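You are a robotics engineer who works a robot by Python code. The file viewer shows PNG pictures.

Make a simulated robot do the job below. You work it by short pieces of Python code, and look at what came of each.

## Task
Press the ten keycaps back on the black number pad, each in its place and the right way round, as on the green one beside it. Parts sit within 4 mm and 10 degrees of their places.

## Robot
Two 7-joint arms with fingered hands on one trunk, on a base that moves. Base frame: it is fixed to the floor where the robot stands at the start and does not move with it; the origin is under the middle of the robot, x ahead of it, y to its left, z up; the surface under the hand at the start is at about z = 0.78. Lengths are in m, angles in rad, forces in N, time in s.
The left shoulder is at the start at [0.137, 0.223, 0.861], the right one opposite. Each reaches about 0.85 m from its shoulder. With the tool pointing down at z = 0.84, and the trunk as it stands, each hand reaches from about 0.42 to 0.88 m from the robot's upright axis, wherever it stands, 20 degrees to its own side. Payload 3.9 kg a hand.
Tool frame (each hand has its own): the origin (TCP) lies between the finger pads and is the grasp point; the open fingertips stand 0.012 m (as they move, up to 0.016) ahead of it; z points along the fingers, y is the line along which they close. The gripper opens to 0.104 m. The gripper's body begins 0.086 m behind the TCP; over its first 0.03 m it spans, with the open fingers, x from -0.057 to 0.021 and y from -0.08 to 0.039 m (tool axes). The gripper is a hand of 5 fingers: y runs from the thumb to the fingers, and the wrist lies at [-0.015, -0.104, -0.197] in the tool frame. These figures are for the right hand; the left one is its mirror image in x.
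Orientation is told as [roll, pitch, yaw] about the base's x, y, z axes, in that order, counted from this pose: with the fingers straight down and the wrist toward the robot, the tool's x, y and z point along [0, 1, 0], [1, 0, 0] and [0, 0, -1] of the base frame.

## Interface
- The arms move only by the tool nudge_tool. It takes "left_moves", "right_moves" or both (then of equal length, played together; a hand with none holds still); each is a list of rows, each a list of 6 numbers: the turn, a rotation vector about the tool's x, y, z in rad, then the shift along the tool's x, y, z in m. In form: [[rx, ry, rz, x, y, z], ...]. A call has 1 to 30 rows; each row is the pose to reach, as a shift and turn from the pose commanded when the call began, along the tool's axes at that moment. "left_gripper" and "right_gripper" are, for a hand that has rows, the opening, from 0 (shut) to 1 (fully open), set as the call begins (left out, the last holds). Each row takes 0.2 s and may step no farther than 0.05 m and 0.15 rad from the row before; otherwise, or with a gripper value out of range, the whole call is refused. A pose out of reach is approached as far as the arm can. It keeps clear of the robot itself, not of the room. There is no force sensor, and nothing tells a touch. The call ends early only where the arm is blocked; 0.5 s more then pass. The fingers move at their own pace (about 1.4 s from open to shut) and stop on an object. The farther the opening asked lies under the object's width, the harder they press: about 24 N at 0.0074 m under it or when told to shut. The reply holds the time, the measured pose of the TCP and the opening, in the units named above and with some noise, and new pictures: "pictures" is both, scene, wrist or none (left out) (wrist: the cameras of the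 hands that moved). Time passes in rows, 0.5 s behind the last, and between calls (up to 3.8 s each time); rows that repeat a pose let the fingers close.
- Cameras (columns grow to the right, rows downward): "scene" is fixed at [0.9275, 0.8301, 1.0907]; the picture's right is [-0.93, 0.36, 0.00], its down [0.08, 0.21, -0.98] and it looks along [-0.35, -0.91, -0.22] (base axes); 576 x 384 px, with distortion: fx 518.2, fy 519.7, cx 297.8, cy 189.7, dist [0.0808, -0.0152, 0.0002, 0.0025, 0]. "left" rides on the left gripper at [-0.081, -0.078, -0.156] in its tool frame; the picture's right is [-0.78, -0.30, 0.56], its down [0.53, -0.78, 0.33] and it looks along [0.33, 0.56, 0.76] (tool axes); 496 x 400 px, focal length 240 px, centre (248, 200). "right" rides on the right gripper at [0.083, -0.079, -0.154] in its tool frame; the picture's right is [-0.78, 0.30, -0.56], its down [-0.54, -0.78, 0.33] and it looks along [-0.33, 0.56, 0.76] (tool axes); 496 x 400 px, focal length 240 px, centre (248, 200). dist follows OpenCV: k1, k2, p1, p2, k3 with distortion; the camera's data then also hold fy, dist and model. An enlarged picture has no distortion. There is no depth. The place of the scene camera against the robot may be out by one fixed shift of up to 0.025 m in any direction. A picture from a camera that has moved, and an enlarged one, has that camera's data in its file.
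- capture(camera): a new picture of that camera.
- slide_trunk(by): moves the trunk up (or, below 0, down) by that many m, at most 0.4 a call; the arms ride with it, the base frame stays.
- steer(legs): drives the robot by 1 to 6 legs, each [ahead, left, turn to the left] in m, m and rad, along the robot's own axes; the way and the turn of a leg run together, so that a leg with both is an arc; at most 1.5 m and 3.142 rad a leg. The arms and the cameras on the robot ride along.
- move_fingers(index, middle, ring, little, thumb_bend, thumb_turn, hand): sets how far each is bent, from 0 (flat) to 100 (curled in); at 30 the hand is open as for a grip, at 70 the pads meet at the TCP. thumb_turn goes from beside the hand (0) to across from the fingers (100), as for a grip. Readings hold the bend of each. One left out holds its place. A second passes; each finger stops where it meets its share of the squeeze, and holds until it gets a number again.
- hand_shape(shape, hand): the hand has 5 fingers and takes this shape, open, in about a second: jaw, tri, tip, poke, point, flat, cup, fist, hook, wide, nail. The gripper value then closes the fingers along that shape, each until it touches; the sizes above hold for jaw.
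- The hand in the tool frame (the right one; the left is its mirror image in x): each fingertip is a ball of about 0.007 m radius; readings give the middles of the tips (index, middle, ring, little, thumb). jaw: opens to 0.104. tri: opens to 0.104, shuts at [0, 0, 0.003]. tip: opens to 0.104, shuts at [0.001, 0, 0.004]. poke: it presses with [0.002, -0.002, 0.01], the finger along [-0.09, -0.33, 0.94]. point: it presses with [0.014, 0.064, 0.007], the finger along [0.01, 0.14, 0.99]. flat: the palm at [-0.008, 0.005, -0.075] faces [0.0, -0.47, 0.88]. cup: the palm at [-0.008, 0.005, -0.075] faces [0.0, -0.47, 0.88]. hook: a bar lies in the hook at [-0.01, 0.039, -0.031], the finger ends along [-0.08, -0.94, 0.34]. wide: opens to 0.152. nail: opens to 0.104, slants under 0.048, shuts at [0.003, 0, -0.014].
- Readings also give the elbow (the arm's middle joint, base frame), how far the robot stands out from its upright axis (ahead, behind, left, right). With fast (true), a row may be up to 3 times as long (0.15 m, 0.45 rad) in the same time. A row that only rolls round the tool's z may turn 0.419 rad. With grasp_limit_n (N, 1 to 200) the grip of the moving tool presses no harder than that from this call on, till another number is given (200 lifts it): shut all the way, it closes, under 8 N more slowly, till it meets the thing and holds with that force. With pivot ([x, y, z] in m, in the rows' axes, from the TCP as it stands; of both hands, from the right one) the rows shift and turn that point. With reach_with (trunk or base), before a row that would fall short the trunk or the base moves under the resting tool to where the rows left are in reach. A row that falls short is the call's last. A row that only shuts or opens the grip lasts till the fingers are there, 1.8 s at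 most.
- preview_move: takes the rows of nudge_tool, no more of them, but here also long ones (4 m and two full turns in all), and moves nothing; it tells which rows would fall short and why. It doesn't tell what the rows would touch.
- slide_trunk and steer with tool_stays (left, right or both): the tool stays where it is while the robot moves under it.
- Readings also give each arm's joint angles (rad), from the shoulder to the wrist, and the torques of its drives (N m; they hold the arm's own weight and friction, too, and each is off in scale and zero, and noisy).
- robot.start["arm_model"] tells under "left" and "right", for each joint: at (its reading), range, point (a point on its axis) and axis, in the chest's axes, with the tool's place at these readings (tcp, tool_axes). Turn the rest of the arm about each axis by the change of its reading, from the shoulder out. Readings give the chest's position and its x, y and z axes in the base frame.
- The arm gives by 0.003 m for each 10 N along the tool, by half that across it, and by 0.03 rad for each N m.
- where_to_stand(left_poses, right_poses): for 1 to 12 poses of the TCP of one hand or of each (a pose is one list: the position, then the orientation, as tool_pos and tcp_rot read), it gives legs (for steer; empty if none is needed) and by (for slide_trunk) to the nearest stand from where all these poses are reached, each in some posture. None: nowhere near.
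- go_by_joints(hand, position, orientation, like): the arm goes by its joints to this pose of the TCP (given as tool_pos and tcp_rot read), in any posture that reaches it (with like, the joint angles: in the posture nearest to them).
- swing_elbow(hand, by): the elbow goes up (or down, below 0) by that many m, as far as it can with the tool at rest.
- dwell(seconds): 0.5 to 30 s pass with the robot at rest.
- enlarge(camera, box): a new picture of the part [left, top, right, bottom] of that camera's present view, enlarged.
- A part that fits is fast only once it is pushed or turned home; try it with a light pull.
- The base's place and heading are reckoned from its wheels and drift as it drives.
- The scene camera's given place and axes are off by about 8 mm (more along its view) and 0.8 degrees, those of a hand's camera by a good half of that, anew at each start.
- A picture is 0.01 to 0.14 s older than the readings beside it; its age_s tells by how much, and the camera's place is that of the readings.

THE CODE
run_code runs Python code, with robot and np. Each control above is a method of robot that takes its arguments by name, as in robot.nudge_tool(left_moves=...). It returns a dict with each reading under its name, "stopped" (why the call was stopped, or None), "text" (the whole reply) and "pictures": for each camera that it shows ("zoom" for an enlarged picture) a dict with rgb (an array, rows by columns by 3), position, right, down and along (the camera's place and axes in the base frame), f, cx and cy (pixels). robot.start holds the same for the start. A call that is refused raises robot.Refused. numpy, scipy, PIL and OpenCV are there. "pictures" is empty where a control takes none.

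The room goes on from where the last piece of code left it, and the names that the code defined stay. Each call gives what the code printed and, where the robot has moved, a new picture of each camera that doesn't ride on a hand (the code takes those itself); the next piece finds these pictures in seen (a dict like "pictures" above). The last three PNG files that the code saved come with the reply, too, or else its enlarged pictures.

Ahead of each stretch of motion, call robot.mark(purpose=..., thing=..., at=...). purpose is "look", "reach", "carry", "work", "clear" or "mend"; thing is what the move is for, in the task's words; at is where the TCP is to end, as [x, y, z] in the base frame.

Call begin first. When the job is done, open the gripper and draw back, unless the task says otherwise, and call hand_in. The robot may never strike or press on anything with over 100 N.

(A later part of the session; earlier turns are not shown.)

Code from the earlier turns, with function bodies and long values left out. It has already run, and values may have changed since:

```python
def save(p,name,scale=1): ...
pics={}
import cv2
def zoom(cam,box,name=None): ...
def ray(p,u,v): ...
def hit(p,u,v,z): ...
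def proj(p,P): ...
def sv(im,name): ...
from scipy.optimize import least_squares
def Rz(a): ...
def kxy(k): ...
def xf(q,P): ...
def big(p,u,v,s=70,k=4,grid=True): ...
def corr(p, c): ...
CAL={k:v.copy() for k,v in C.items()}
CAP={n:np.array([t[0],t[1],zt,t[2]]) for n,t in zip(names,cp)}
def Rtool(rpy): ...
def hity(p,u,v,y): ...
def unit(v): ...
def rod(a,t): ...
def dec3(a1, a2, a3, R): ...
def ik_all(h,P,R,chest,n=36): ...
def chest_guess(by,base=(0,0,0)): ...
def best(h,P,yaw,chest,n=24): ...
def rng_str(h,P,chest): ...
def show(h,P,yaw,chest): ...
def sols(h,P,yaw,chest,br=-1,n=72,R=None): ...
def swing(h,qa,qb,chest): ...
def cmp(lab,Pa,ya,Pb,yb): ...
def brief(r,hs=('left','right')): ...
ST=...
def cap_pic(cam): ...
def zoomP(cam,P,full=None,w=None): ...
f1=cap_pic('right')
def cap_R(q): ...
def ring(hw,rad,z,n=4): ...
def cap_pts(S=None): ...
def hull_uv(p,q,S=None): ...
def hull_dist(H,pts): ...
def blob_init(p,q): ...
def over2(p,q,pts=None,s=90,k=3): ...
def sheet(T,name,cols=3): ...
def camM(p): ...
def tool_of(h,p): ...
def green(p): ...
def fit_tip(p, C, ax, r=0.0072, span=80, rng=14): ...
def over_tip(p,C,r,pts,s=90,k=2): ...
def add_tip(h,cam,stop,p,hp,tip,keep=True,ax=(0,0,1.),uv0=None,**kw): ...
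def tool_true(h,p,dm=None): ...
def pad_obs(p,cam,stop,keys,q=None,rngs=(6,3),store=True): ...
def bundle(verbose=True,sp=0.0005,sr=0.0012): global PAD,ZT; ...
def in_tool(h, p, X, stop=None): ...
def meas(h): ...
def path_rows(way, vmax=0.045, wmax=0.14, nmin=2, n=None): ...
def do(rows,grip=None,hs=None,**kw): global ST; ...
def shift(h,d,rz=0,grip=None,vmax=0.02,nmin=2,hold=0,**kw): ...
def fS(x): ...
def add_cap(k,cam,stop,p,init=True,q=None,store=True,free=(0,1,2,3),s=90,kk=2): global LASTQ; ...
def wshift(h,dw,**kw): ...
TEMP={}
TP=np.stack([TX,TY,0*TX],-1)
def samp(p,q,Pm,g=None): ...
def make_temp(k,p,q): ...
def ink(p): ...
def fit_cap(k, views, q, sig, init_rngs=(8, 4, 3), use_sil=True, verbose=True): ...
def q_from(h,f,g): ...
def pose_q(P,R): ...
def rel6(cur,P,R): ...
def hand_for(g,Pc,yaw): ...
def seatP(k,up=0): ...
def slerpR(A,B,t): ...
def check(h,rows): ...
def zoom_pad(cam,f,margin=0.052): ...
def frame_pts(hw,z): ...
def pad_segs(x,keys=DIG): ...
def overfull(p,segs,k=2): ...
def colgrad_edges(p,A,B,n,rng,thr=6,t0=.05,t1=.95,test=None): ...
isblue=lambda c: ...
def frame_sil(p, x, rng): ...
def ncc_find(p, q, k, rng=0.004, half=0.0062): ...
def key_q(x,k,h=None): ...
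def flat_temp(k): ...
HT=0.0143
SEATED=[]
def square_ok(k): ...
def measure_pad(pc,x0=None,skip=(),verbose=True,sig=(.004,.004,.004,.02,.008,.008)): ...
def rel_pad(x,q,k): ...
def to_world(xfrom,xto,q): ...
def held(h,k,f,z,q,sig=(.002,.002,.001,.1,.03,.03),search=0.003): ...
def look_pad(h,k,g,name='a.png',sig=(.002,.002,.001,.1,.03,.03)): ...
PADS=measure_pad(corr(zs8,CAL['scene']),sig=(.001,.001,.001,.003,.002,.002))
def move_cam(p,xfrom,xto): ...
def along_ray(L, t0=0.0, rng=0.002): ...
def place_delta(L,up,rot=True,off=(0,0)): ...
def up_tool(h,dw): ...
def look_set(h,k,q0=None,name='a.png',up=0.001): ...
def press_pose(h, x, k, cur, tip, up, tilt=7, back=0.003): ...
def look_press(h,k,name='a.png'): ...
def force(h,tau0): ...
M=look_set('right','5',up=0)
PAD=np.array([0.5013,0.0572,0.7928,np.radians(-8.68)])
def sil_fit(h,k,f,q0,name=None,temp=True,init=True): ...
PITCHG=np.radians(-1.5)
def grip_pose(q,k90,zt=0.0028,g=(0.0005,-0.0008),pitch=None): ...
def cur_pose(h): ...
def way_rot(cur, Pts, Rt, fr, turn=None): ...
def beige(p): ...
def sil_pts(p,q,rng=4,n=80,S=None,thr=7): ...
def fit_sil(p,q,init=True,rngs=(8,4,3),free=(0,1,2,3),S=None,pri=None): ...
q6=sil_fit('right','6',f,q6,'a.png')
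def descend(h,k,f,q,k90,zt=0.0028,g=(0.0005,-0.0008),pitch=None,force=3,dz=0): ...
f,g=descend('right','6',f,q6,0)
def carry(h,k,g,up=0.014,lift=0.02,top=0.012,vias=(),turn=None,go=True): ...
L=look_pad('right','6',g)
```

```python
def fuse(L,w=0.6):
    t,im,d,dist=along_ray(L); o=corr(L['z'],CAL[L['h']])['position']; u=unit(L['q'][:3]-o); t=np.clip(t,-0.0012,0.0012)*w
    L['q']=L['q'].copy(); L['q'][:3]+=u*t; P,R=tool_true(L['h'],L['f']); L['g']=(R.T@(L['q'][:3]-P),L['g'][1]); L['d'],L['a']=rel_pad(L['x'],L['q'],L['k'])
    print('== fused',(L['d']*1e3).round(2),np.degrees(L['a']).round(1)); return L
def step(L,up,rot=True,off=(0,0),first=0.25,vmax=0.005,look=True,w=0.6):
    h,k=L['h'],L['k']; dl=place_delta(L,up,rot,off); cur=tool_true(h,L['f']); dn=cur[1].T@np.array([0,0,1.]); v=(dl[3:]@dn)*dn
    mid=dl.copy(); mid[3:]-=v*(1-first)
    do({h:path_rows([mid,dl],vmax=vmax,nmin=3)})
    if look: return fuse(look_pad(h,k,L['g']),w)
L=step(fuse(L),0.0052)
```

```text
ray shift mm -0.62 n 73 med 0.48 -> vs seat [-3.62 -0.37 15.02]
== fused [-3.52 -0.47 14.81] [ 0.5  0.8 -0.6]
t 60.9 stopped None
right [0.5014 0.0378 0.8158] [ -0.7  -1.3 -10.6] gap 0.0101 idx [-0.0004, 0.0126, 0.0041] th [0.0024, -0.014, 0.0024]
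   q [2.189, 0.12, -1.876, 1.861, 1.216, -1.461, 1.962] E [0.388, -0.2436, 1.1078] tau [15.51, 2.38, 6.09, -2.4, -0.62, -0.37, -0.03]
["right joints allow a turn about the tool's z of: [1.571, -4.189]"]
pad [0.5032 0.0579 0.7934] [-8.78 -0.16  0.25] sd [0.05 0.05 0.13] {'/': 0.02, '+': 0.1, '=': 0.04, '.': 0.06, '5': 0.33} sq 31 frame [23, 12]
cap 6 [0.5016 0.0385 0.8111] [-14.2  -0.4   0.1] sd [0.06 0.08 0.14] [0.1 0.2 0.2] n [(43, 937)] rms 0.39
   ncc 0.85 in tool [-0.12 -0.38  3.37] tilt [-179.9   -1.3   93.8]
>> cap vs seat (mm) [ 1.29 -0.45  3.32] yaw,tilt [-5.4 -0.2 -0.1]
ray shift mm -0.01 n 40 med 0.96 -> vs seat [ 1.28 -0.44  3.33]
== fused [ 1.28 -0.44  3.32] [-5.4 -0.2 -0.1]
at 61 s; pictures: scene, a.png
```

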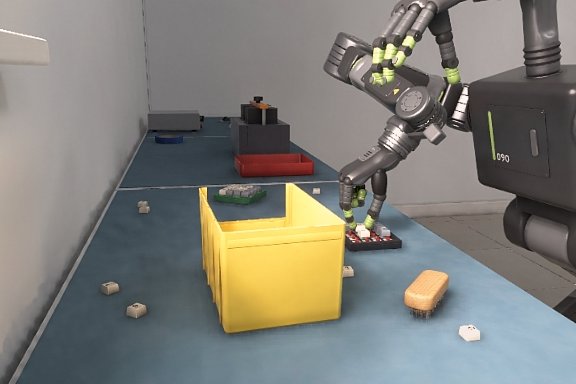

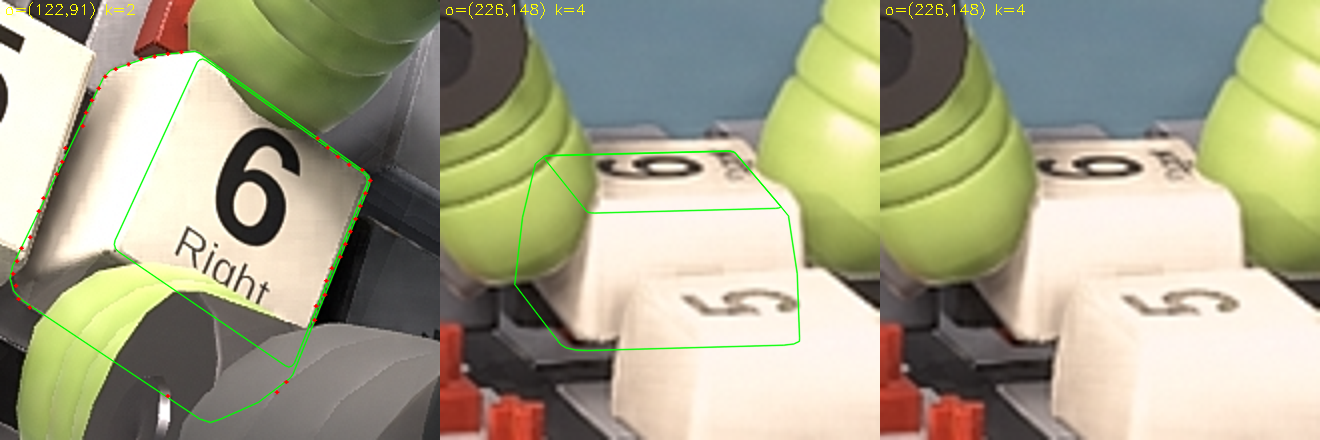

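```python
save(L['z'],'b.png',2); save(L['zs'],'c.png',2); print(ST['right_bend'],ST['right_fingertips'])
```

```text
[64.0, 97.0, 98.0, 99.0, 66.0, 100.0] [[-0.0004, 0.0126, 0.0041], [-0.0084, -0.0046, -0.0532], [-0.0252, -0.006, -0.0602], [-0.0362, -0.0071, -0.0659], [0.0024, -0.014, 0.0024]]
at 61 s; pictures: b.png, c.png
```

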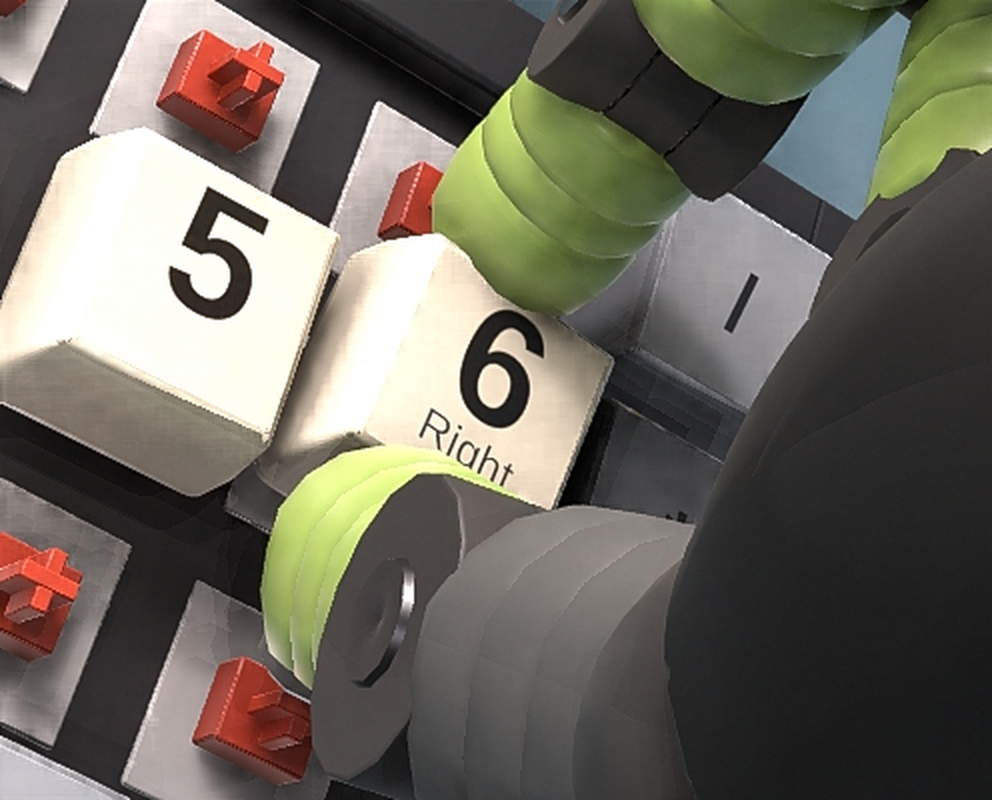

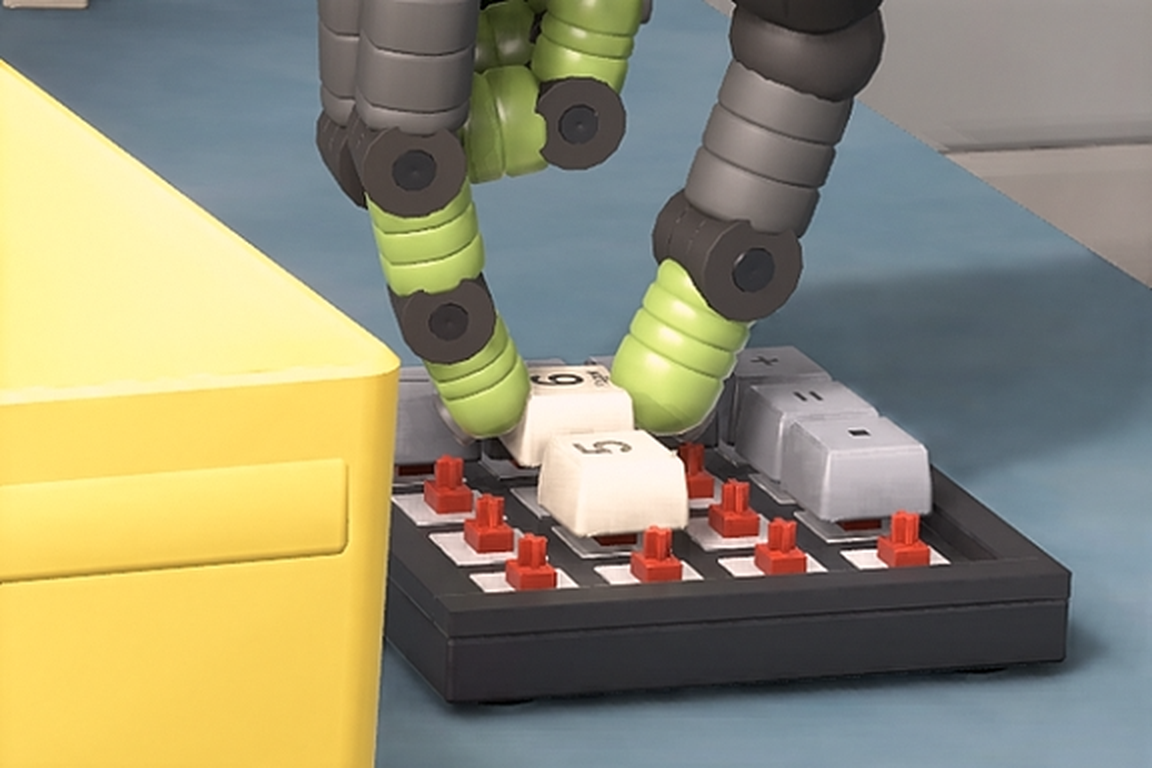

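```python
L=step(L,0.0036,first=0.5,off=(0.0001,0),w=0)
```

```text
t 62.0 stopped None
right [0.5007 0.0391 0.8162] [-0.6 -0.7 -5.1] gap 0.0129 idx [0.0016, 0.0125, 0.0041] th [-0.0001, -0.0141, 0.0031]
   q [2.187, 0.157, -1.869, 1.887, 1.196, -1.408, 1.88] E [0.3868, -0.2546, 1.1037] tau [14.57, 1.12, 6.05, -1.79, -0.58, -0.35, 0.06]
["right joints allow a turn about the tool's z of: [1.745, -4.189]"]
pad [0.5037 0.059  0.7936] [-8.77 -0.09  0.13] sd [0.05 0.05 0.12] {'/': 0.03, '+': 0.07, '=': 0.04, '.': 0.07, '5': 0.33} sq 30 frame [22, 12]
cap 6 [0.5011 0.0389 0.8131] [-4.1 -0.4 -0.1] sd [0.07 0.08 0.15] [0.1 0.2 0.2] n [(46, 931)] rms 0.36
   ncc 0.88 in tool [-0.77 -0.28  3.07] tilt [-179.9   -0.6   89.1]
>> cap vs seat (mm) [ 0.43 -1.24  5.11] yaw,tilt [ 4.7 -0.3 -0.3]
ray shift mm -1.65 n 59 med 0.28 -> vs seat [-0.28 -0.63  6.47]
== fused [ 0.43 -1.24  5.11] [ 4.7 -0.3 -0.3]
at 62 s; pictures: scene, a.png
```

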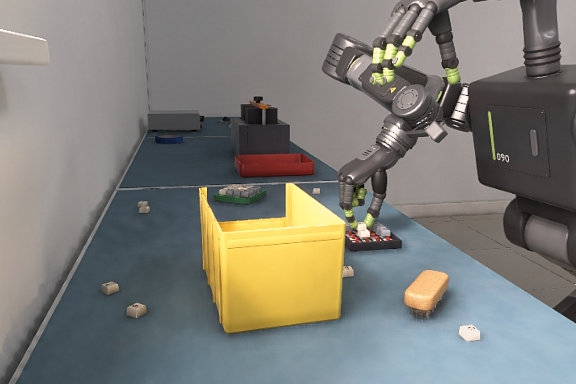

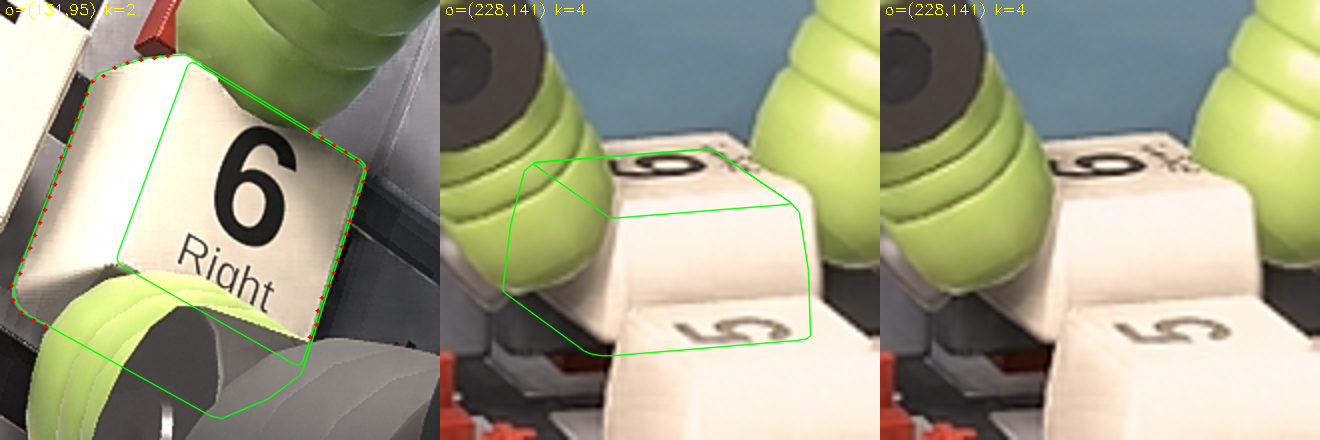

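```python
def ray_ncc(L,span=0.003):
    ps_=move_cam(corr(L['zs'],CAL['scene']),PADS,L['x']); o=corr(L['z'],CAL[L['h']])['position']; u=unit(L['q'][:3]-o); k=L['k']
    im=ps_['rgb'].astype(float); g=im[...,0]; bad=((im[...,1]>im[...,2]+22)&(im[...,1]>im[...,0]-2))|((im[...,2]>im[...,0]+6)); bad=cv2.dilate(bad.astype(np.uint8),np.ones((3,3)))
    # blur the template as the flat view does: strongly along the line of sight
    v=cap_R(L['q']).T@(L['q'][:3]-ps_['position']); a=np.degrees(np.arctan2(v[1],v[0])); Tm=TEMP[k].astype(np.float32)
    yy,xx=np.mgrid[-20:21,-20:21]; dv=unit(v[:2]); s1=(yy*dv[0]+xx*dv[1]); s2=(-yy*dv[1]+xx*dv[0]); K=np.exp(-s1**2/(2*6.5**2)-s2**2/(2*2.**2)); Tm=cv2.filter2D(Tm,-1,(K/K.sum()).astype(np.float32),borderType=cv2.BORDER_REPLICATE)
    sel=cv2.dilate((Tm<0.85).astype(np.uint8),np.ones((9,9)))>0; Pm=TP[sel]; tv=Tm[sel]; ts=np.arange(-span,span+1e-6,0.0001); sc=[]; fr=[]
    for t in ts:
        q=L['q'].copy(); q[:3]+=u*t; val=samp(ps_,q,Pm,g); ok=samp(ps_,q,Pm,bad.astype(float))<0.01; fr.append(ok.mean())
        sc.append(np.corrcoef(val[ok],tv[ok])[0,1] if ok.mean()>0.25 else 0)
    i=int(np.nanargmax(sc)); q=L['q'].copy(); q[:3]+=u*ts[i]; d,_=rel_pad(L['x'],q,k); ds,s2_,_=ncc_find(ps_,q,k,0.002)
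    print('digit: ray shift mm',round(ts[i]*1e3,2),'ncc',round(sc[i],2),'seen',round(fr[i],2),'-> vs seat',(d*1e3).round(2)); return ts[i],sc[i],fr[i]
def fuse(L,w=None,name='c.png'):
    t1,sc,fr=ray_ncc(L); t2,im,d,dist=along_ray(L,t1 if sc>0.8 else 0)
    t=(0.7*t1+0.3*t2 if abs(t1-t2)<0.0008 else t1) if sc>0.8 else 0.7*np.clip(t2,-.002,.002)
    o=corr(L['z'],CAL[L['h']])['position']; u=unit(L['q'][:3]-o)
    L['q']=L['q'].copy(); L['q'][:3]+=u*t; P,R=tool_true(L['h'],L['f']); L['g']=(R.T@(L['q'][:3]-P),R.T@cap_R(L['q'])); L['d'],L['a']=rel_pad(L['x'],L['q'],L['k'])
    ps_=move_cam(corr(L['zs'],CAL['scene']),PADS,L['x']); pc=corr(L['z'],CAL[L['h']]); q0=L['q'].copy(); q0[:3]-=u*t
    sheet([over2(pc,q0,None,s=110,k=2),over2(ps_,L['q'],None,s=55,k=4),big(L['zs'],*proj(ps_,L['q'][:3]-[0,0,.003]),55,4)],'a.png',3)
    print('== fused',(L['d']*1e3).round(2),np.degrees(L['a']).round(1),'in tool',(L['g'][0]*1e3).round(1)); return L
L=fuse(look_pad('right','6',L['g']))
M5=dict(M); print('check on seated 5:'); _=ray_ncc(M5)
```

```text
pad [0.5037 0.059  0.7936] [-8.78 -0.09  0.13] sd [0.05 0.05 0.12] {'/': 0.03, '+': 0.07, '=': 0.04, '.': 0.08, '5': 0.33} sq 31 frame [22, 12]
cap 6 [0.5009 0.0391 0.8135] [-4.2 -0.3  0. ] sd [0.07 0.08 0.14] [0.1 0.2 0.2] n [(45, 931)] rms 0.36
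   ncc 0.93 in tool [-0.6  -0.45  2.68] tilt [-179.8   -0.8   89.2]
>> cap vs seat (mm) [ 0.24 -1.08  5.49] yaw,tilt [ 4.6 -0.2 -0.1]
digit: ray shift mm -1.6 ncc 0.87 seen 0.85 -> vs seat [-0.45 -0.49  6.81]
ray shift mm -1.19 n 59 med 0.25 -> vs seat [-0.27 -0.64  6.47]
== fused [-0.4  -0.53  6.71] [ 4.6 -0.2 -0.1] in tool [-0.  -1.   1.5]
check on seated 5:
digit: ray shift mm -0.6 ncc 0.91 seen 1.0 -> vs seat [-0.15 -0.19 -0.03]
at 62 s; pictures: a.png
```

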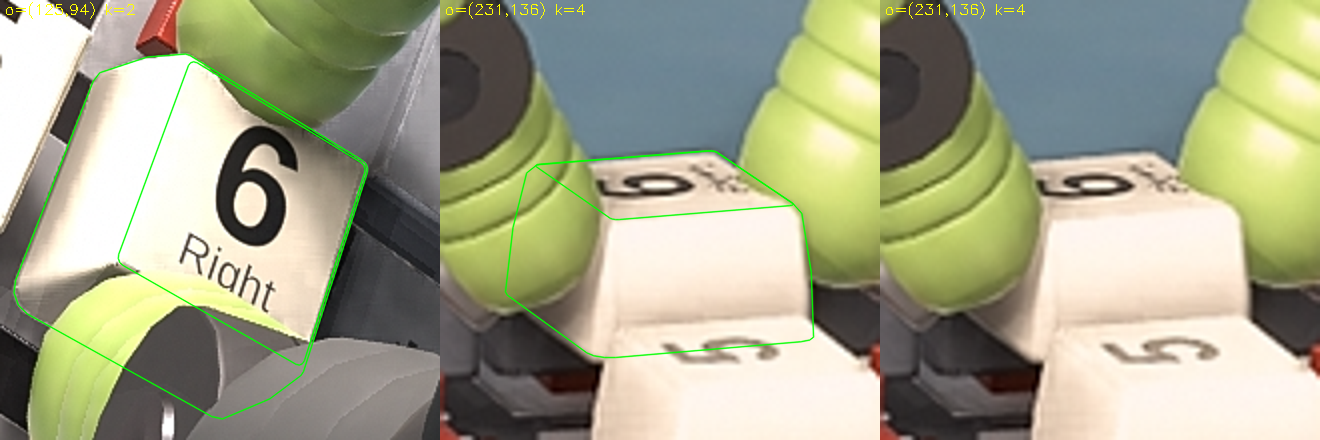

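```python
def step(L,up,rot=1.0,off=(0,0),first=0.25,vmax=0.005,look=True):
    h,k=L['h'],L['k']; cur=tool_true(h,L['f']); x=L['x']; Pc=xf(x,kxy(k)+[off[0],off[1],HT+up]); R=slerpR(cur[1],cap_R(x)@L['g'][1].T,rot)
    dl=rel6(cur,Pc-R@L['g'][0],R); dn=cur[1].T@np.array([0,0,1.]); v=(dl[3:]@dn)*dn
    mid=dl.copy(); mid[3:]-=v*(1-first)
    do({h:path_rows([mid,dl],vmax=vmax,nmin=3)})
    if look: return fuse(look_pad(h,k,L['g']))
L=step(L,0.0035,rot=0.8)
```

```text
t 62.9 stopped None
right [0.5019 0.0393 0.8135] [-0.3 -0.9 -8.5] gap 0.0133 idx [0.0016, 0.012, 0.0043] th [0.0004, -0.0147, 0.0031]
   q [2.176, 0.136, -1.871, 1.868, 1.203, -1.438, 1.932] E [0.3879, -0.2484, 1.1003] tau [14.42, 1.75, 5.9, -1.91, -0.74, -0.26, 0.06]
["right joints allow a turn about the tool's z of: [1.745, -4.189]"]
pad [0.5037 0.0592 0.7939] [-8.85 -0.04  0.03] sd [0.05 0.05 0.12] {'/': 0.01, '+': 0.06, '=': 0.06, '.': 0.06, '5': 0.33} sq 30 frame [22, 9]
cap 6 [0.5016 0.0407 0.8105] [-7.3 -1.4  0.3] sd [0.07 0.09 0.16] [0.1 0.2 0.2] n [(29, 930)] rms 0.36
   ncc 0.93 in tool [-0.53 -0.68  2.24] tilt [178.8  -1.2  88.8]
>> cap vs seat (mm) [0.8  0.46 2.28] yaw,tilt [ 1.5 -1.4  0.3]
digit: ray shift mm -1.1 ncc 0.9 seen 0.86 -> vs seat [0.35 0.89 3.19]
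ray shift mm -0.78 n 36 med 0.22 -> vs seat [0.48 0.77 2.93]
== fused [0.39 0.85 3.11] [ 1.5 -1.4  0.3] in tool [-0.1 -1.1  1.4]
at 63 s; pictures: scene, a.png
```

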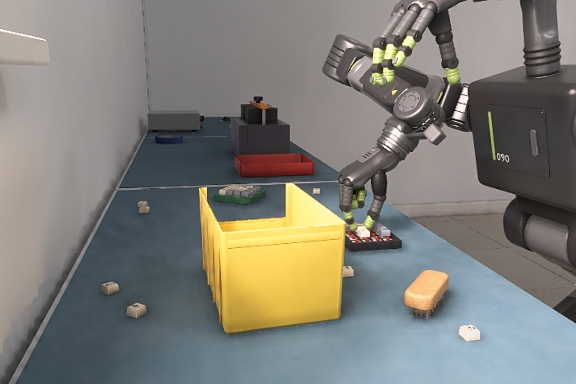

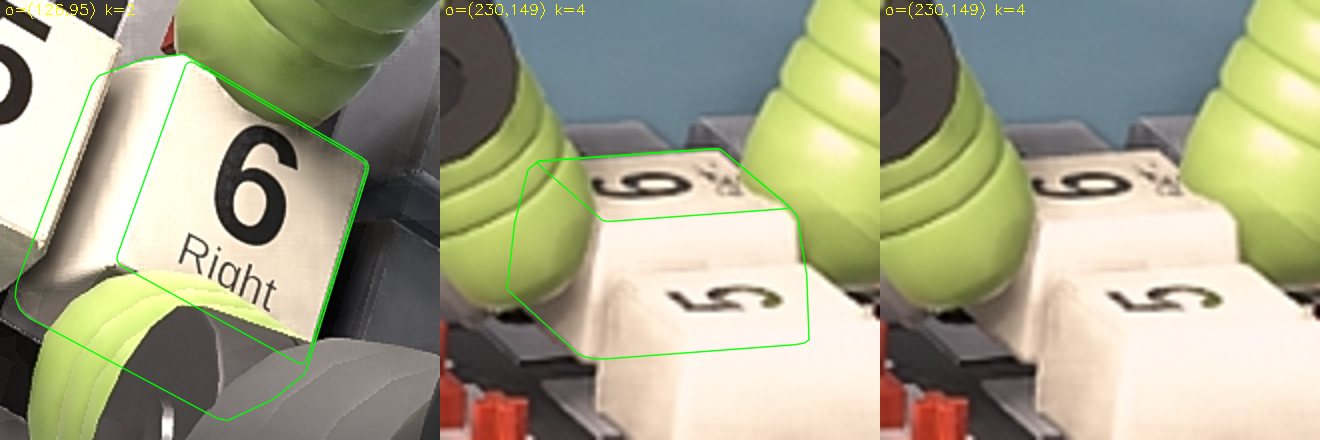

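```python
robot.mark(purpose='work',thing='keycap 6',at=[0.502,0.039,0.811])
L=step(L,0.0012,rot=0,off=(0.0001,0.0002),first=0.3)
```

```text
t 63.7 stopped None
right [0.5014 0.0383 0.8118] [-0.3 -0.7 -9. ] gap 0.0133 idx [0.0014, 0.0127, 0.0039] th [-0.0001, -0.0137, 0.0031]
   q [2.173, 0.136, -1.873, 1.869, 1.199, -1.443, 1.943] E [0.3904, -0.2463, 1.1001] tau [14.54, 2.37, 5.65, -1.48, -0.51, -0.39, -0.08]
["right joints allow a turn about the tool's z of: [1.745, -4.189]"]
pad [0.5025 0.0589 0.7935] [-8.8  -0.08  0.17] sd [0.05 0.05 0.12] {'/': 0.04, '+': 0.07, '=': 0.05, '.': 0.07, '5': 0.34} sq 30 frame [22, 10]
cap 6 [0.5001 0.039  0.8078] [-7.9  1.4  0.5] sd [0.07 0.09 0.16] [0.1 0.2 0.2] n [(37, 937)] rms 0.41
   ncc 0.92 in tool [-0.44 -0.48  2.54] tilt [-178.4   -1.2   89. ]
>> cap vs seat (mm) [ 0.63 -0.99 -0.09] yaw,tilt [0.9 1.5 0.3]
digit: ray shift mm -1.4 ncc 0.87 seen 0.86 -> vs seat [ 0.06 -0.44  1.06]
ray shift mm -1.06 n 36 med 0.0 -> vs seat [ 0.2  -0.57  0.78]
== fused [ 0.11 -0.48  0.98] [0.9 1.5 0.3] in tool [ 0.1 -1.   1.5]
at 64 s; pictures: scene, a.png
```

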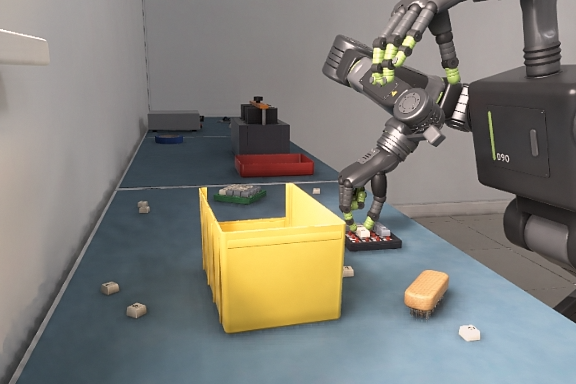

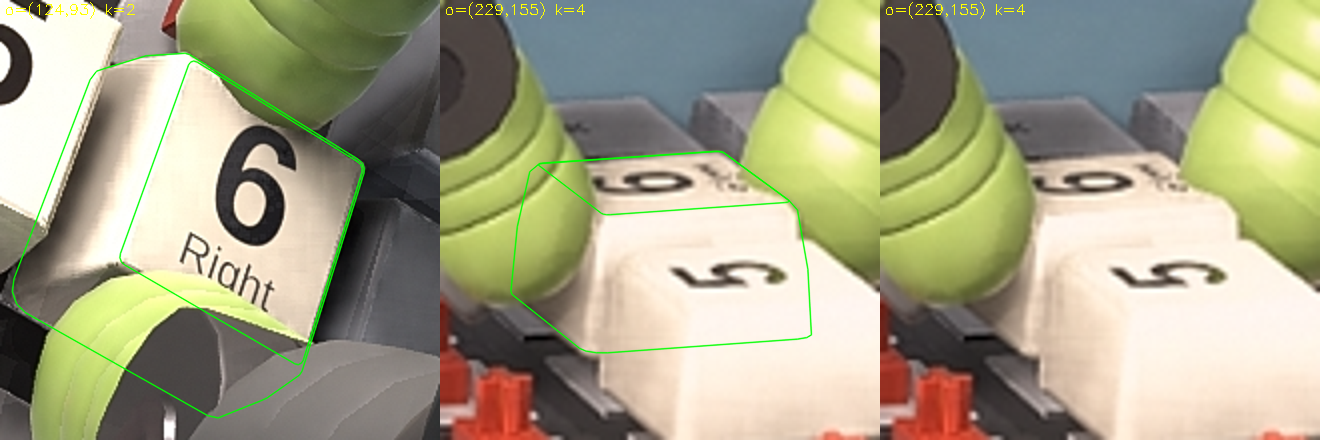

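```python
def release(h,k,rise=0.012,grip=0.2,wait=1,q0=None):
    u=up_tool(h,[0,0,1.]); rows=[np.zeros(6)]*wait+list(path_rows([np.r_[0,0,0,u*rise]],vmax=0.006,nmin=4))
    do({h:np.array(rows)},{h:grip}); M=look_set(h,k); M['g']=None
    ray_ncc(M); return M
def press(M,tilt=8,depth=0.0012,back=0.002,tip=(0,0.025,0.004),grip=0.36):
    h,k=M['h'],M['k']; cur=tool_true(h,M['f']); tau0=np.array(ST[h+'_joint torques'])
    P1,R1=press_pose(h,M['x'],k,cur,tip,0.0135,tilt,back); P2,_=press_pose(h,M['x'],k,cur,tip,depth,tilt,back)
    robot.mark(purpose='work',thing='keycap '+k,at=P2.round(3).tolist())
    A=path_rows([rel6(cur,(cur[0]+P1)/2+[0,0,0.003],slerpR(cur[1],R1,0.6)),rel6(cur,P1,R1)],vmax=0.012)
    B=[rel6(cur,P1+(P2-P1)*t,R1) for t in(0.2,0.5,0.75,0.92,1)]
    do({h:np.vstack([A,B])},{h:grip})
    f,z,zs_=look_press(h,k,'b.png'); x=measure_pad(corr(zoom_pad(h,f),CAL[h]),skip=(k,)); P,R=tool_true(h,f)
    print('index ball vs seat',((cap_R(x).T@(P+R@ST[h+'_fingertips'][0]-x[:3])-kxy(k)-[0,0,HT])*1e3).round(1),'force',force(h,tau0).round(1))
M=release('right','6')
```

```text
t 66.0 stopped None
right [0.5009 0.0386 0.8228] [-0.3 -0.7 -9. ] gap 0.0234 idx [0.001, 0.0169, 0.0045] th [0.001, -0.0181, 0.0033]
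   q [2.189, 0.14, -1.852, 1.864, 1.223, -1.456, 1.922] E [0.388, -0.2501, 1.1076] tau [14.99, 2.53, 6.13, -2.08, -0.61, -0.35, -0.02]
["right joints allow a turn about the tool's z of: [1.745, -4.189]"]
pad [0.5038 0.058  0.7938] [-8.79 -0.1   0.14] sd [0.05 0.05 0.12] {'/': 0.03, '*': 0.12, '+': 0.1, '=': 0.02, '.': 0.06, '5': 0.31} sq 32 frame [23, 9]
cap 6 [0.5013 0.0385 0.8082] [-7.4  0.1  0. ] sd [0.06 0.07 0.14] [0.1 0.2 0.2] n [(46, 867)] rms 0.28
>> ncc 0.95 cap vs seat (mm) [ 0.42 -0.67  0.11] yaw,tilt [ 1.4  0.2 -0.1]
digit: ray shift mm -1.3 ncc 0.9 seen 1.0 -> vs seat [-0.08 -0.18  1.2 ]
at 66 s; pictures: scene, a.png
```

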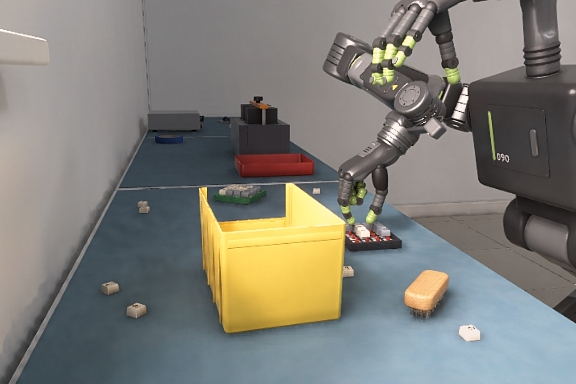

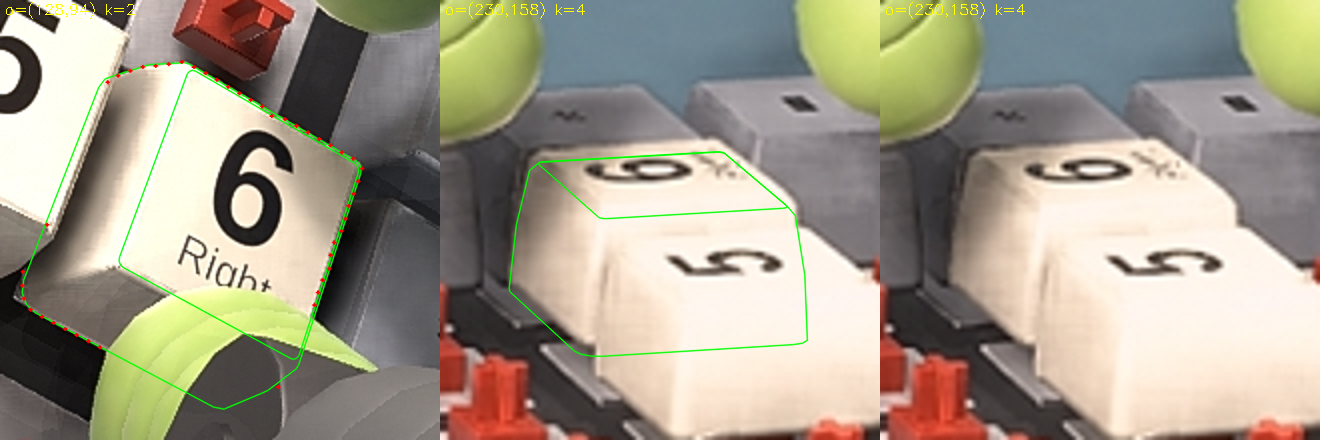

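```python
press(M)
```

```text
t 68.2 stopped None
right [0.4737 0.0428 0.8194] [ 0.3  7.7 -8.8] gap 0.036 idx [0.0004, 0.0236, 0.0036] th [0.0001, -0.0261, 0.0028]
   q [2.164, 0.164, -1.801, 1.861, 1.349, -1.443, 1.874] E [0.3857, -0.2587, 1.0962] tau [12.7, 0.62, 4.68, -1.78, -0.25, -0.11, 0.02]
["right joints allow a turn about the tool's z of: [1.745, -4.014]"]
pad [0.5034 0.0599 0.794 ] [-8.65  0.01  0.07] sd [0.05 0.05 0.13] {'*': 0.11, '-': 0.04, '+': 0.06, '=': 0.03, '.': 0.05, '5': 0.3} sq 31 frame [21]
index ball vs seat [-3.6  0.7  4.6] force [ 0.3  1.1 -5.8]
at 68 s; pictures: scene, b.png
```

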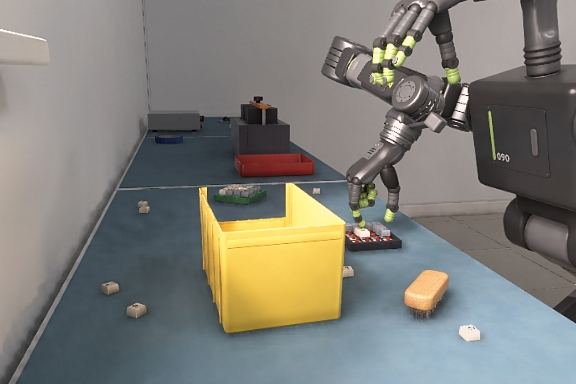

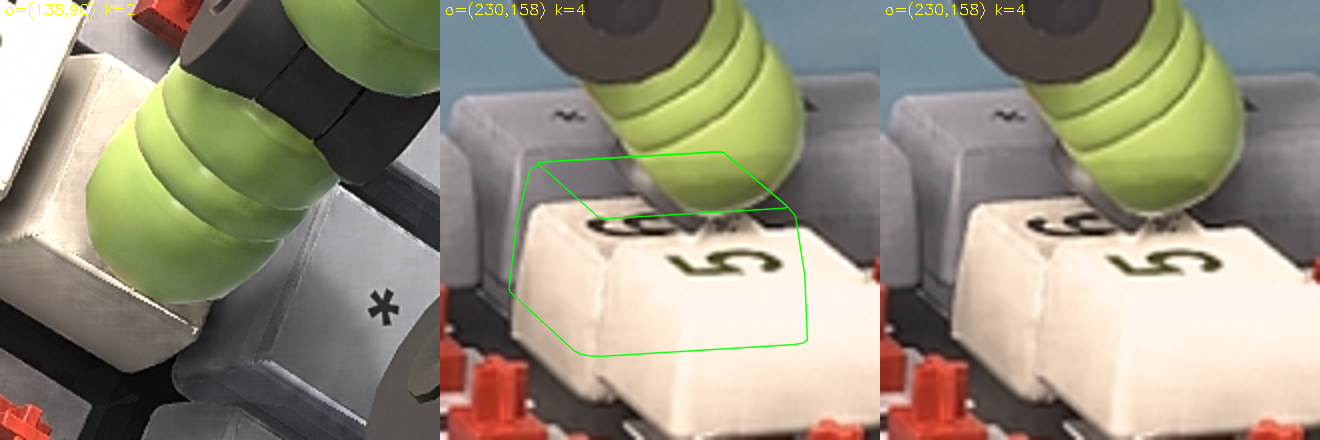

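```python
def lift_after(h,k,rise=0.03,extra=0.001):
    u=up_tool(h,[0,0,1.]); rows=[np.r_[0,0,0,-u*extra]] if extra else []
    robot.mark(purpose='clear',thing='keycap '+k,at=(meas(h)[0]+[0,0,rise]).round(3).tolist())
    do({h:np.array(rows+[np.r_[0,0,0,u*rise*t] for t in(0.1,0.45,0.85,1)])})
def scene_heights(keys,name=None):
    zs_=zoomP('scene',seatP('5',0.0)); ps_=corr(zs_,CAL['scene']); o={}
    for k in keys:
        q=key_q(PADS,k); L_=dict(zs=zs_,x=PADS,k=k,q=q,h='scene'); im=ps_['rgb'].astype(float); g=im[...,0]
        v=cap_R(q).T@(q[:3]-ps_['position']); yy,xx=np.mgrid[-20:21,-20:21]; dv=unit(v[:2]); s1=(yy*dv[0]+xx*dv[1]); s2=(-yy*dv[1]+xx*dv[0]); K=np.exp(-s1**2/(2*6.5**2)-s2**2/(2*2.**2))
        Tm=cv2.filter2D(TEMP[k].astype(np.float32),-1,(K/K.sum()).astype(np.float32),borderType=cv2.BORDER_REPLICATE); sel=cv2.dilate((Tm<0.85).astype(np.uint8),np.ones((9,9)))>0; sel[1::2]=False; sel[:,1::2]=False; best_=(-1,)
        for dz in np.arange(-0.002,0.0025,0.0001):
            for dx in np.arange(-0.0008,0.00081,0.0002):
                c=np.corrcoef(samp(ps_,q,TP[sel]+[dx,0,dz],g),Tm[sel])[0,1]
                if c>best_[0]: best_=(c,dx,dz)
        o[k]=f'dz {best_[2]*1e3:.1f} dx {best_[1]*1e3:.1f} ({best_[0]:.2f})'
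    print(o)
    if name: save(zs_,name,2)
lift_after('right','6'); SEATED.append('6')
scene_heights('56.=+-','a.png')
fb=M5['f']; save(fb,'b.png',1.5); pb=corr(fb,CAL['right'])
for uv in[(20,158),(3,135),(3,176)]: print([hit(pb,*uv,z).round(2) for z in(0.6,0.4,0.25,0.1)])
print(ST['stands out'])
```

```text
t 69.7 stopped None
right [0.4737 0.0428 0.8465] [ 0.3  8.  -8.8] gap 0.037 idx [-0.0003, 0.0264, 0.0029] th [-0.0001, -0.0276, 0.0033]
   q [2.211, 0.171, -1.768, 1.845, 1.414, -1.464, 1.834] E [0.3832, -0.262, 1.1187] tau [15.1, 2.44, 6.24, -2.3, -0.51, -0.27, -0.03]
["right joints allow a turn about the tool's z of: [1.745, -3.665]"]
{'5': 'dz 0.0 dx -0.2 (0.95)', '6': 'dz 0.0 dx -0.4 (0.96)', '.': 'dz -0.2 dx -0.0 (0.98)', '=': 'dz -0.1 dx -0.0 (0.96)', '+': 'dz -0.2 dx -0.2 (0.95)', '-': 'dz -0.2 dx -0.2 (0.97)'}
[array([0.28, 0.1 , 0.6 ]), array([0.21, 0.15, 0.4 ]), array([0.15, 0.19, 0.25]), array([0.1 , 0.23, 0.1 ])]
[array([0.25, 0.12, 0.6 ]), array([0.16, 0.18, 0.4 ]), array([0.1 , 0.23, 0.25]), array([0.04, 0.28, 0.1 ])]
[array([0.27, 0.07, 0.6 ]), array([0.2 , 0.11, 0.4 ]), array([0.15, 0.14, 0.25]), array([0.09, 0.17, 0.1 ])]
[0.601, 0.438, 0.529, 0.318]
at 70 s; pictures: scene, a.png, b.png
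```

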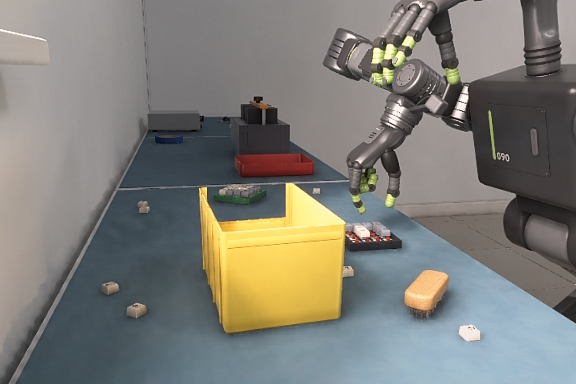

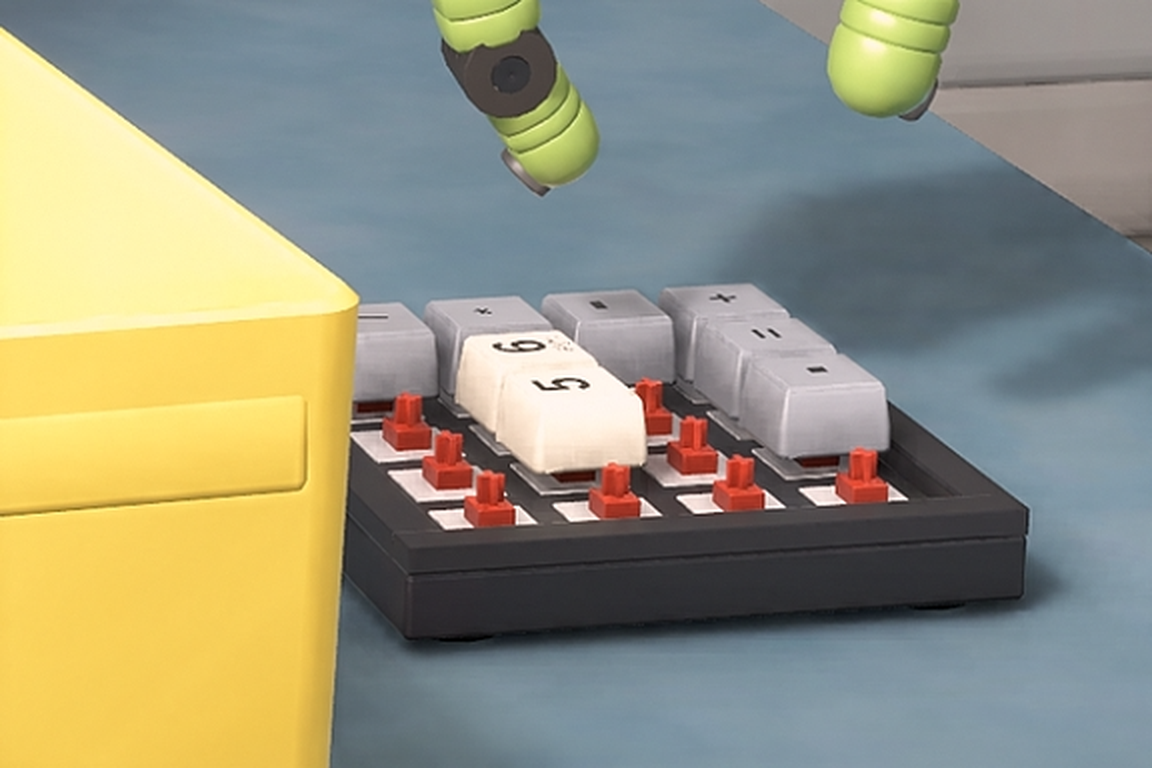

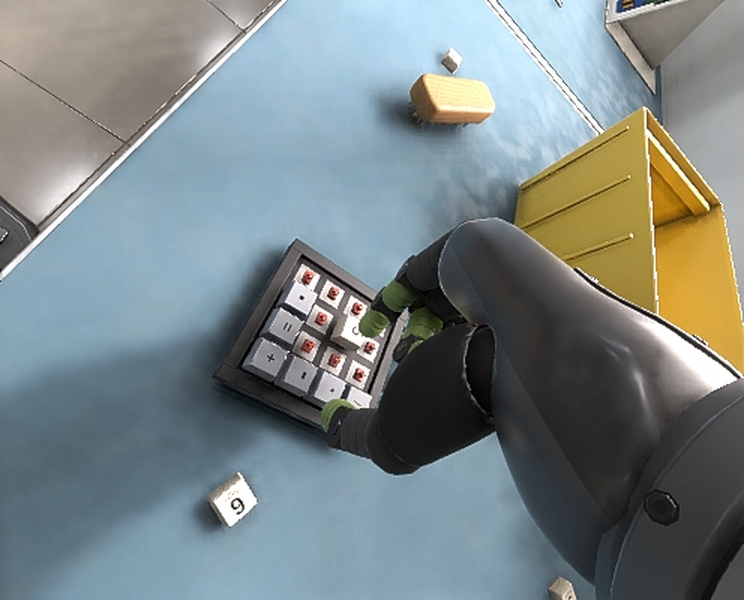

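```python
def tri(obs):
    A=np.zeros((3,3)); b=np.zeros(3)
    for p,uv in obs:
        o,d=ray(p,*uv); Mx=np.eye(3)-np.outer(d,d); A+=Mx; b+=Mx@o
    X=np.linalg.solve(A,b); return X.round(3),[float(np.linalg.norm(proj(p,X)-uv).round(1)) for p,uv in obs]
sc0=corr(pics['scene'],CAL['scene']); lf0=corr(pics['left'],CAL['left']); r5=corr(M5['f'],CAL['right'])
print('far wall, left end',tri([(sc0,(219,225)),(lf0,(226,156))]))
print('near wall, left end',tri([(sc0,(345,223)),(lf0,(241,215))]))
print('far wall, right end',tri([(sc0,(200,188)),(lf0,(330,80))]))
print('near wall, right end',tri([(sc0,(292,183)),(lf0,(374,136))]))
r1=corr(f1,CAL['right'])
for uv in[(40,22),(150,80),(270,147)]: print('skirting foot',hit(r1,*uv,0.780).round(3))
for uv in[(0,0)]: pass
a=zoom('scene',[0,0,160,107]); save(a,'a.png')
print('sill',[hity(sc0,48,55,y).round(3) for y in(0.3,0.45,0.6)])
print({k:np.r_[v[:2].round(3),np.degrees(v[3]).round(1)] for k,v in CAP.items()})
```

```text
far wall, left end (array([0.81, 0.29, 0.91]), [4.5, 2.5])
near wall, left end (array([0.665, 0.305, 0.906]), [0.2, 0.1])
far wall, right end (array([0.791, 0.061, 0.906]), [0.3, 0.3])
near wall, right end (array([0.647, 0.072, 0.907]), [1.5, 1.8])
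skirting foot [ 0.958 -0.032  0.78 ]
skirting foot [ 0.941 -0.15   0.78 ]
skirting foot [ 0.904 -0.352  0.78 ]
sill [array([0.967, 0.3  , 1.091]), array([0.958, 0.45 , 1.088]), array([0.949, 0.6  , 1.085])]
{'3': array([  0.745,  -0.073, -55.6  ]), '4': array([   0.593,    0.174, -102.1  ]), '1': array([ 0.422, -0.339, 66.5  ]), '7': array([ 0.929,  0.115, 29.4  ]), '9': array([  0.901,   0.199, -52.   ]), '5': array([   0.708,   -0.215, -115.   ]), '8': array([  0.846,  -0.295, -28.1  ]), '2': array([   0.845,   -0.343, -117.   ]), '0': array([  0.544,   0.39 , 173.5  ]), '6': array([  0.469,  -0.044, -40.1  ])}
at 70 s; pictures: a.png
```

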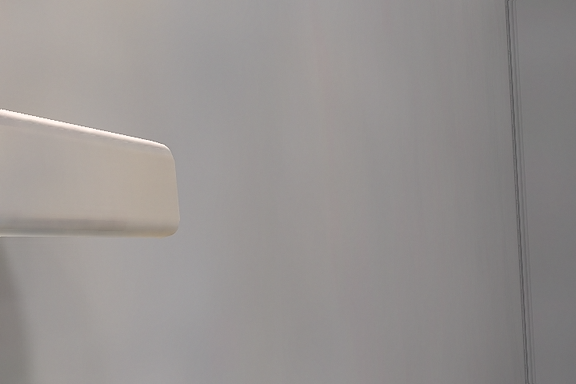

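```python
def both_rows(ways,**kw):
    n=max(len(path_rows(w,**kw)) for w in ways.values()); o={h:path_rows(w,n=n,**kw) for h,w in ways.items()}
    n=max(len(v) for v in o.values()); return {h:np.vstack([v]+[v[-1:]]*(n-len(v))) for h,v in o.items()}
def check2(rows):
    t=robot.preview_move(**{h+'_moves':[list(map(float,x)) for x in v] for h,v in rows.items()})['text']; t=[l for l in t.split('\n') if 'fingertips at' not in l]; print('preview',t,[len(v) for v in rows.values()]); return 'every row' in t[0]
robot.mark(purpose='reach',thing='keycaps 9 and 2',at=[0.901,0.199,0.794])
ST=robot.hand_shape(shape='tip',hand='left')
cr,cl=cur_pose('right'),cur_pose('left')
Rr=Rtool([0,PITCHG,np.radians(-27)]); Rl=Rtool([0,PITCHG,np.radians(-52)])
ways={'right':way_rot(cr,[[0.55,-0.12,0.875],[0.65,-0.343,0.86]],Rr,[.45,1]),'left':way_rot(cl,[[0.62,0.21,1.01],[0.70,0.199,0.965]],Rl,[.55,1])}
rows=both_rows(ways)
if check2(rows): r=do(rows,{'right':0.28,'left':0.32})
print(ST['stands out'],ST['robot x, y, heading'])
```

```text
preview ['every row is in reach'] [12, 12]
t 74.9 stopped None
right [ 0.6497 -0.3418  0.8626] [ -0.2  -1.6 -26.8] gap 0.0289 idx [-0.0004, 0.0223, 0.0038] th [-0.0002, -0.0222, 0.0035]
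   q [2.231, 0.895, -1.946, 1.585, 1.183, -1.243, 1.227] E [0.2853, -0.4696, 1.0682] tau [14.48, -3.45, 6.69, -1.91, -0.65, 0.23, -0.02]
left [0.7003 0.1986 0.9655] [ -0.3  -1.3 -52. ] gap 0.0326 idx [0.0004, 0.0247, 0.004] th [0.0003, -0.0243, 0.0032]
   q [1.99, 0.51, -1.23, 0.855, 1.749, -1.403, -0.529] E [0.3727, 0.37, 1.0432] tau [18.79, -1.13, 5.58, 1.52, 0.27, 0.62, 0.32]
["left joints allow a turn about the tool's z of: [0.349, -2.269]", "right joints allow a turn about the tool's z of: [1.745, -2.094]"]
[0.762, 0.439, 0.437, 0.543] [-0.0013, 0.0034, -0.002]
at 75 s; pictures: scene
```

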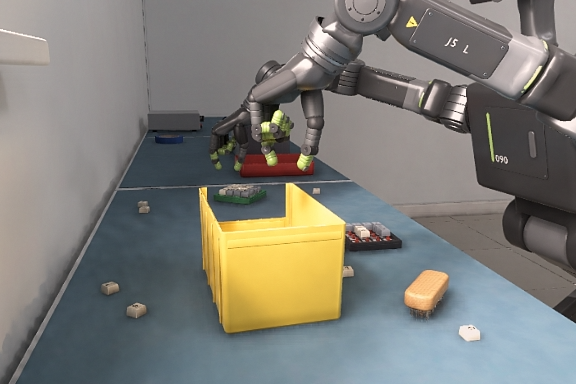

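```python
fl=cap_pic('left'); fr=cap_pic('right'); ftl=ST['left_fingertips']; P,R=tool_true('left',fl)
A10=dict(fl=fl,ft=ftl,zs=zoomP('scene',P),zi=zoomP('left',P+R@ftl[0],fl),caps={})
for k in '79342':
    u,v=proj(corr(fl,CAL['left']),CAP[k][:3])
    if 20<u<476 and 20<v<380: A10['caps'][k]=zoomP('left',CAP[k][:3],fl)
print(A10['caps'].keys())
sv(np.hstack([fl['rgb'],fr['rgb']]),'a.png')
robot.mark(purpose='reach',thing='keycaps 9 and 2',at=[0.901,0.199,0.794])
r=robot.steer(legs=[[0.17,0,0]]); ST=r; brief(r); print(r['robot x, y, heading'],r['stands out'])
```

```text
dict_keys(['7', '9', '3', '4'])
t 77.2 stopped None
left [0.8682 0.1977 0.9661] [ -0.2  -1.4 -51.9] gap 0.0326 idx [0.0004, 0.0247, 0.004] th [0.0003, -0.0243, 0.0032]
   q [1.988, 0.515, -1.23, 0.866, 1.747, -1.401, -0.524] E [0.5363, 0.3694, 1.0422] tau [18.6, -1.19, 5.43, 1.3, 0.19, 0.76, 0.3]
right [ 0.8182 -0.3411  0.8627] [ -0.3  -1.9 -26.8] gap 0.0289 idx [-0.0004, 0.0223, 0.0038] th [-0.0002, -0.0222, 0.0035]
   q [2.231, 0.897, -1.946, 1.585, 1.185, -1.241, 1.227] E [0.4527, -0.4697, 1.0682] tau [14.66, -3.44, 6.54, -2.19, -0.65, 0.36, 0.0]
[0.17, -0.0002, 0.005] [0.761, 0.439, 0.438, 0.543]
at 77 s; pictures: scene, a.png
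```

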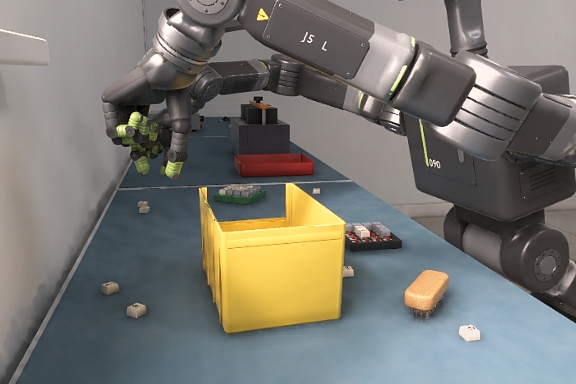

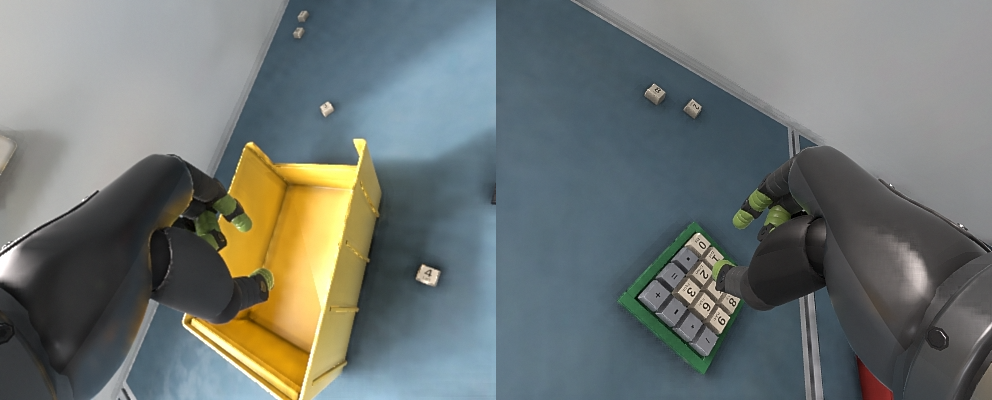

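```python
fl=cap_pic('left'); fr=cap_pic('right'); ftl=ST['left_fingertips']; P,R=tool_true('left',fl)
q2=sil_fit('right','2',fr,CAP['2'],'a.png'); q8=sil_fit('right','8',fr,CAP['8'])
q9=sil_fit('left','9',fl,CAP['9'],'b.png'); q7=sil_fit('left','7',fl,CAP['7'])
zsl=zoomP('scene',P); zi=zoomP('left',P+R@ftl[0],fl); A11=dict(fl=fl,ft=ftl,zs=zsl,zi=zi)
sv(np.hstack([cv2.resize(A10['zs']['rgb'],(600,400)),cv2.resize(zsl['rgb'],(600,400)),zi['rgb']]),'c.png')
for p,f_ in((A10['zs'],A10['fl']),(zsl,fl)):
    P,R=tool_true('left',f_); print([proj(corr(p,CAL['scene']),P+R@ftl[i]).round(0) for i in(0,4)])
```

```text
cap 2 [ 0.8457 -0.3442  0.7907] -116.7 n 110 e 0.13 in tool [ 9.7 23.2 73.1]
cap 8 [ 0.8463 -0.2959  0.7906] -28.1 n 110 e 0.08 in tool [53.1  2.1 72.5]
cap 9 [0.8987 0.1993 0.7903] -52.3 n 99 e 0.16 in tool [ 26.5  13.9 176.7]
cap 7 [0.9273 0.1152 0.7904] 28.9 n 108 e 0.13 in tool [ -2.7  97.7 178.7]
[array([194., 197.]), array([382., 219.])]
[array([198., 197.]), array([375., 224.])]
at 77 s; pictures: a.png, b.png, c.png
```

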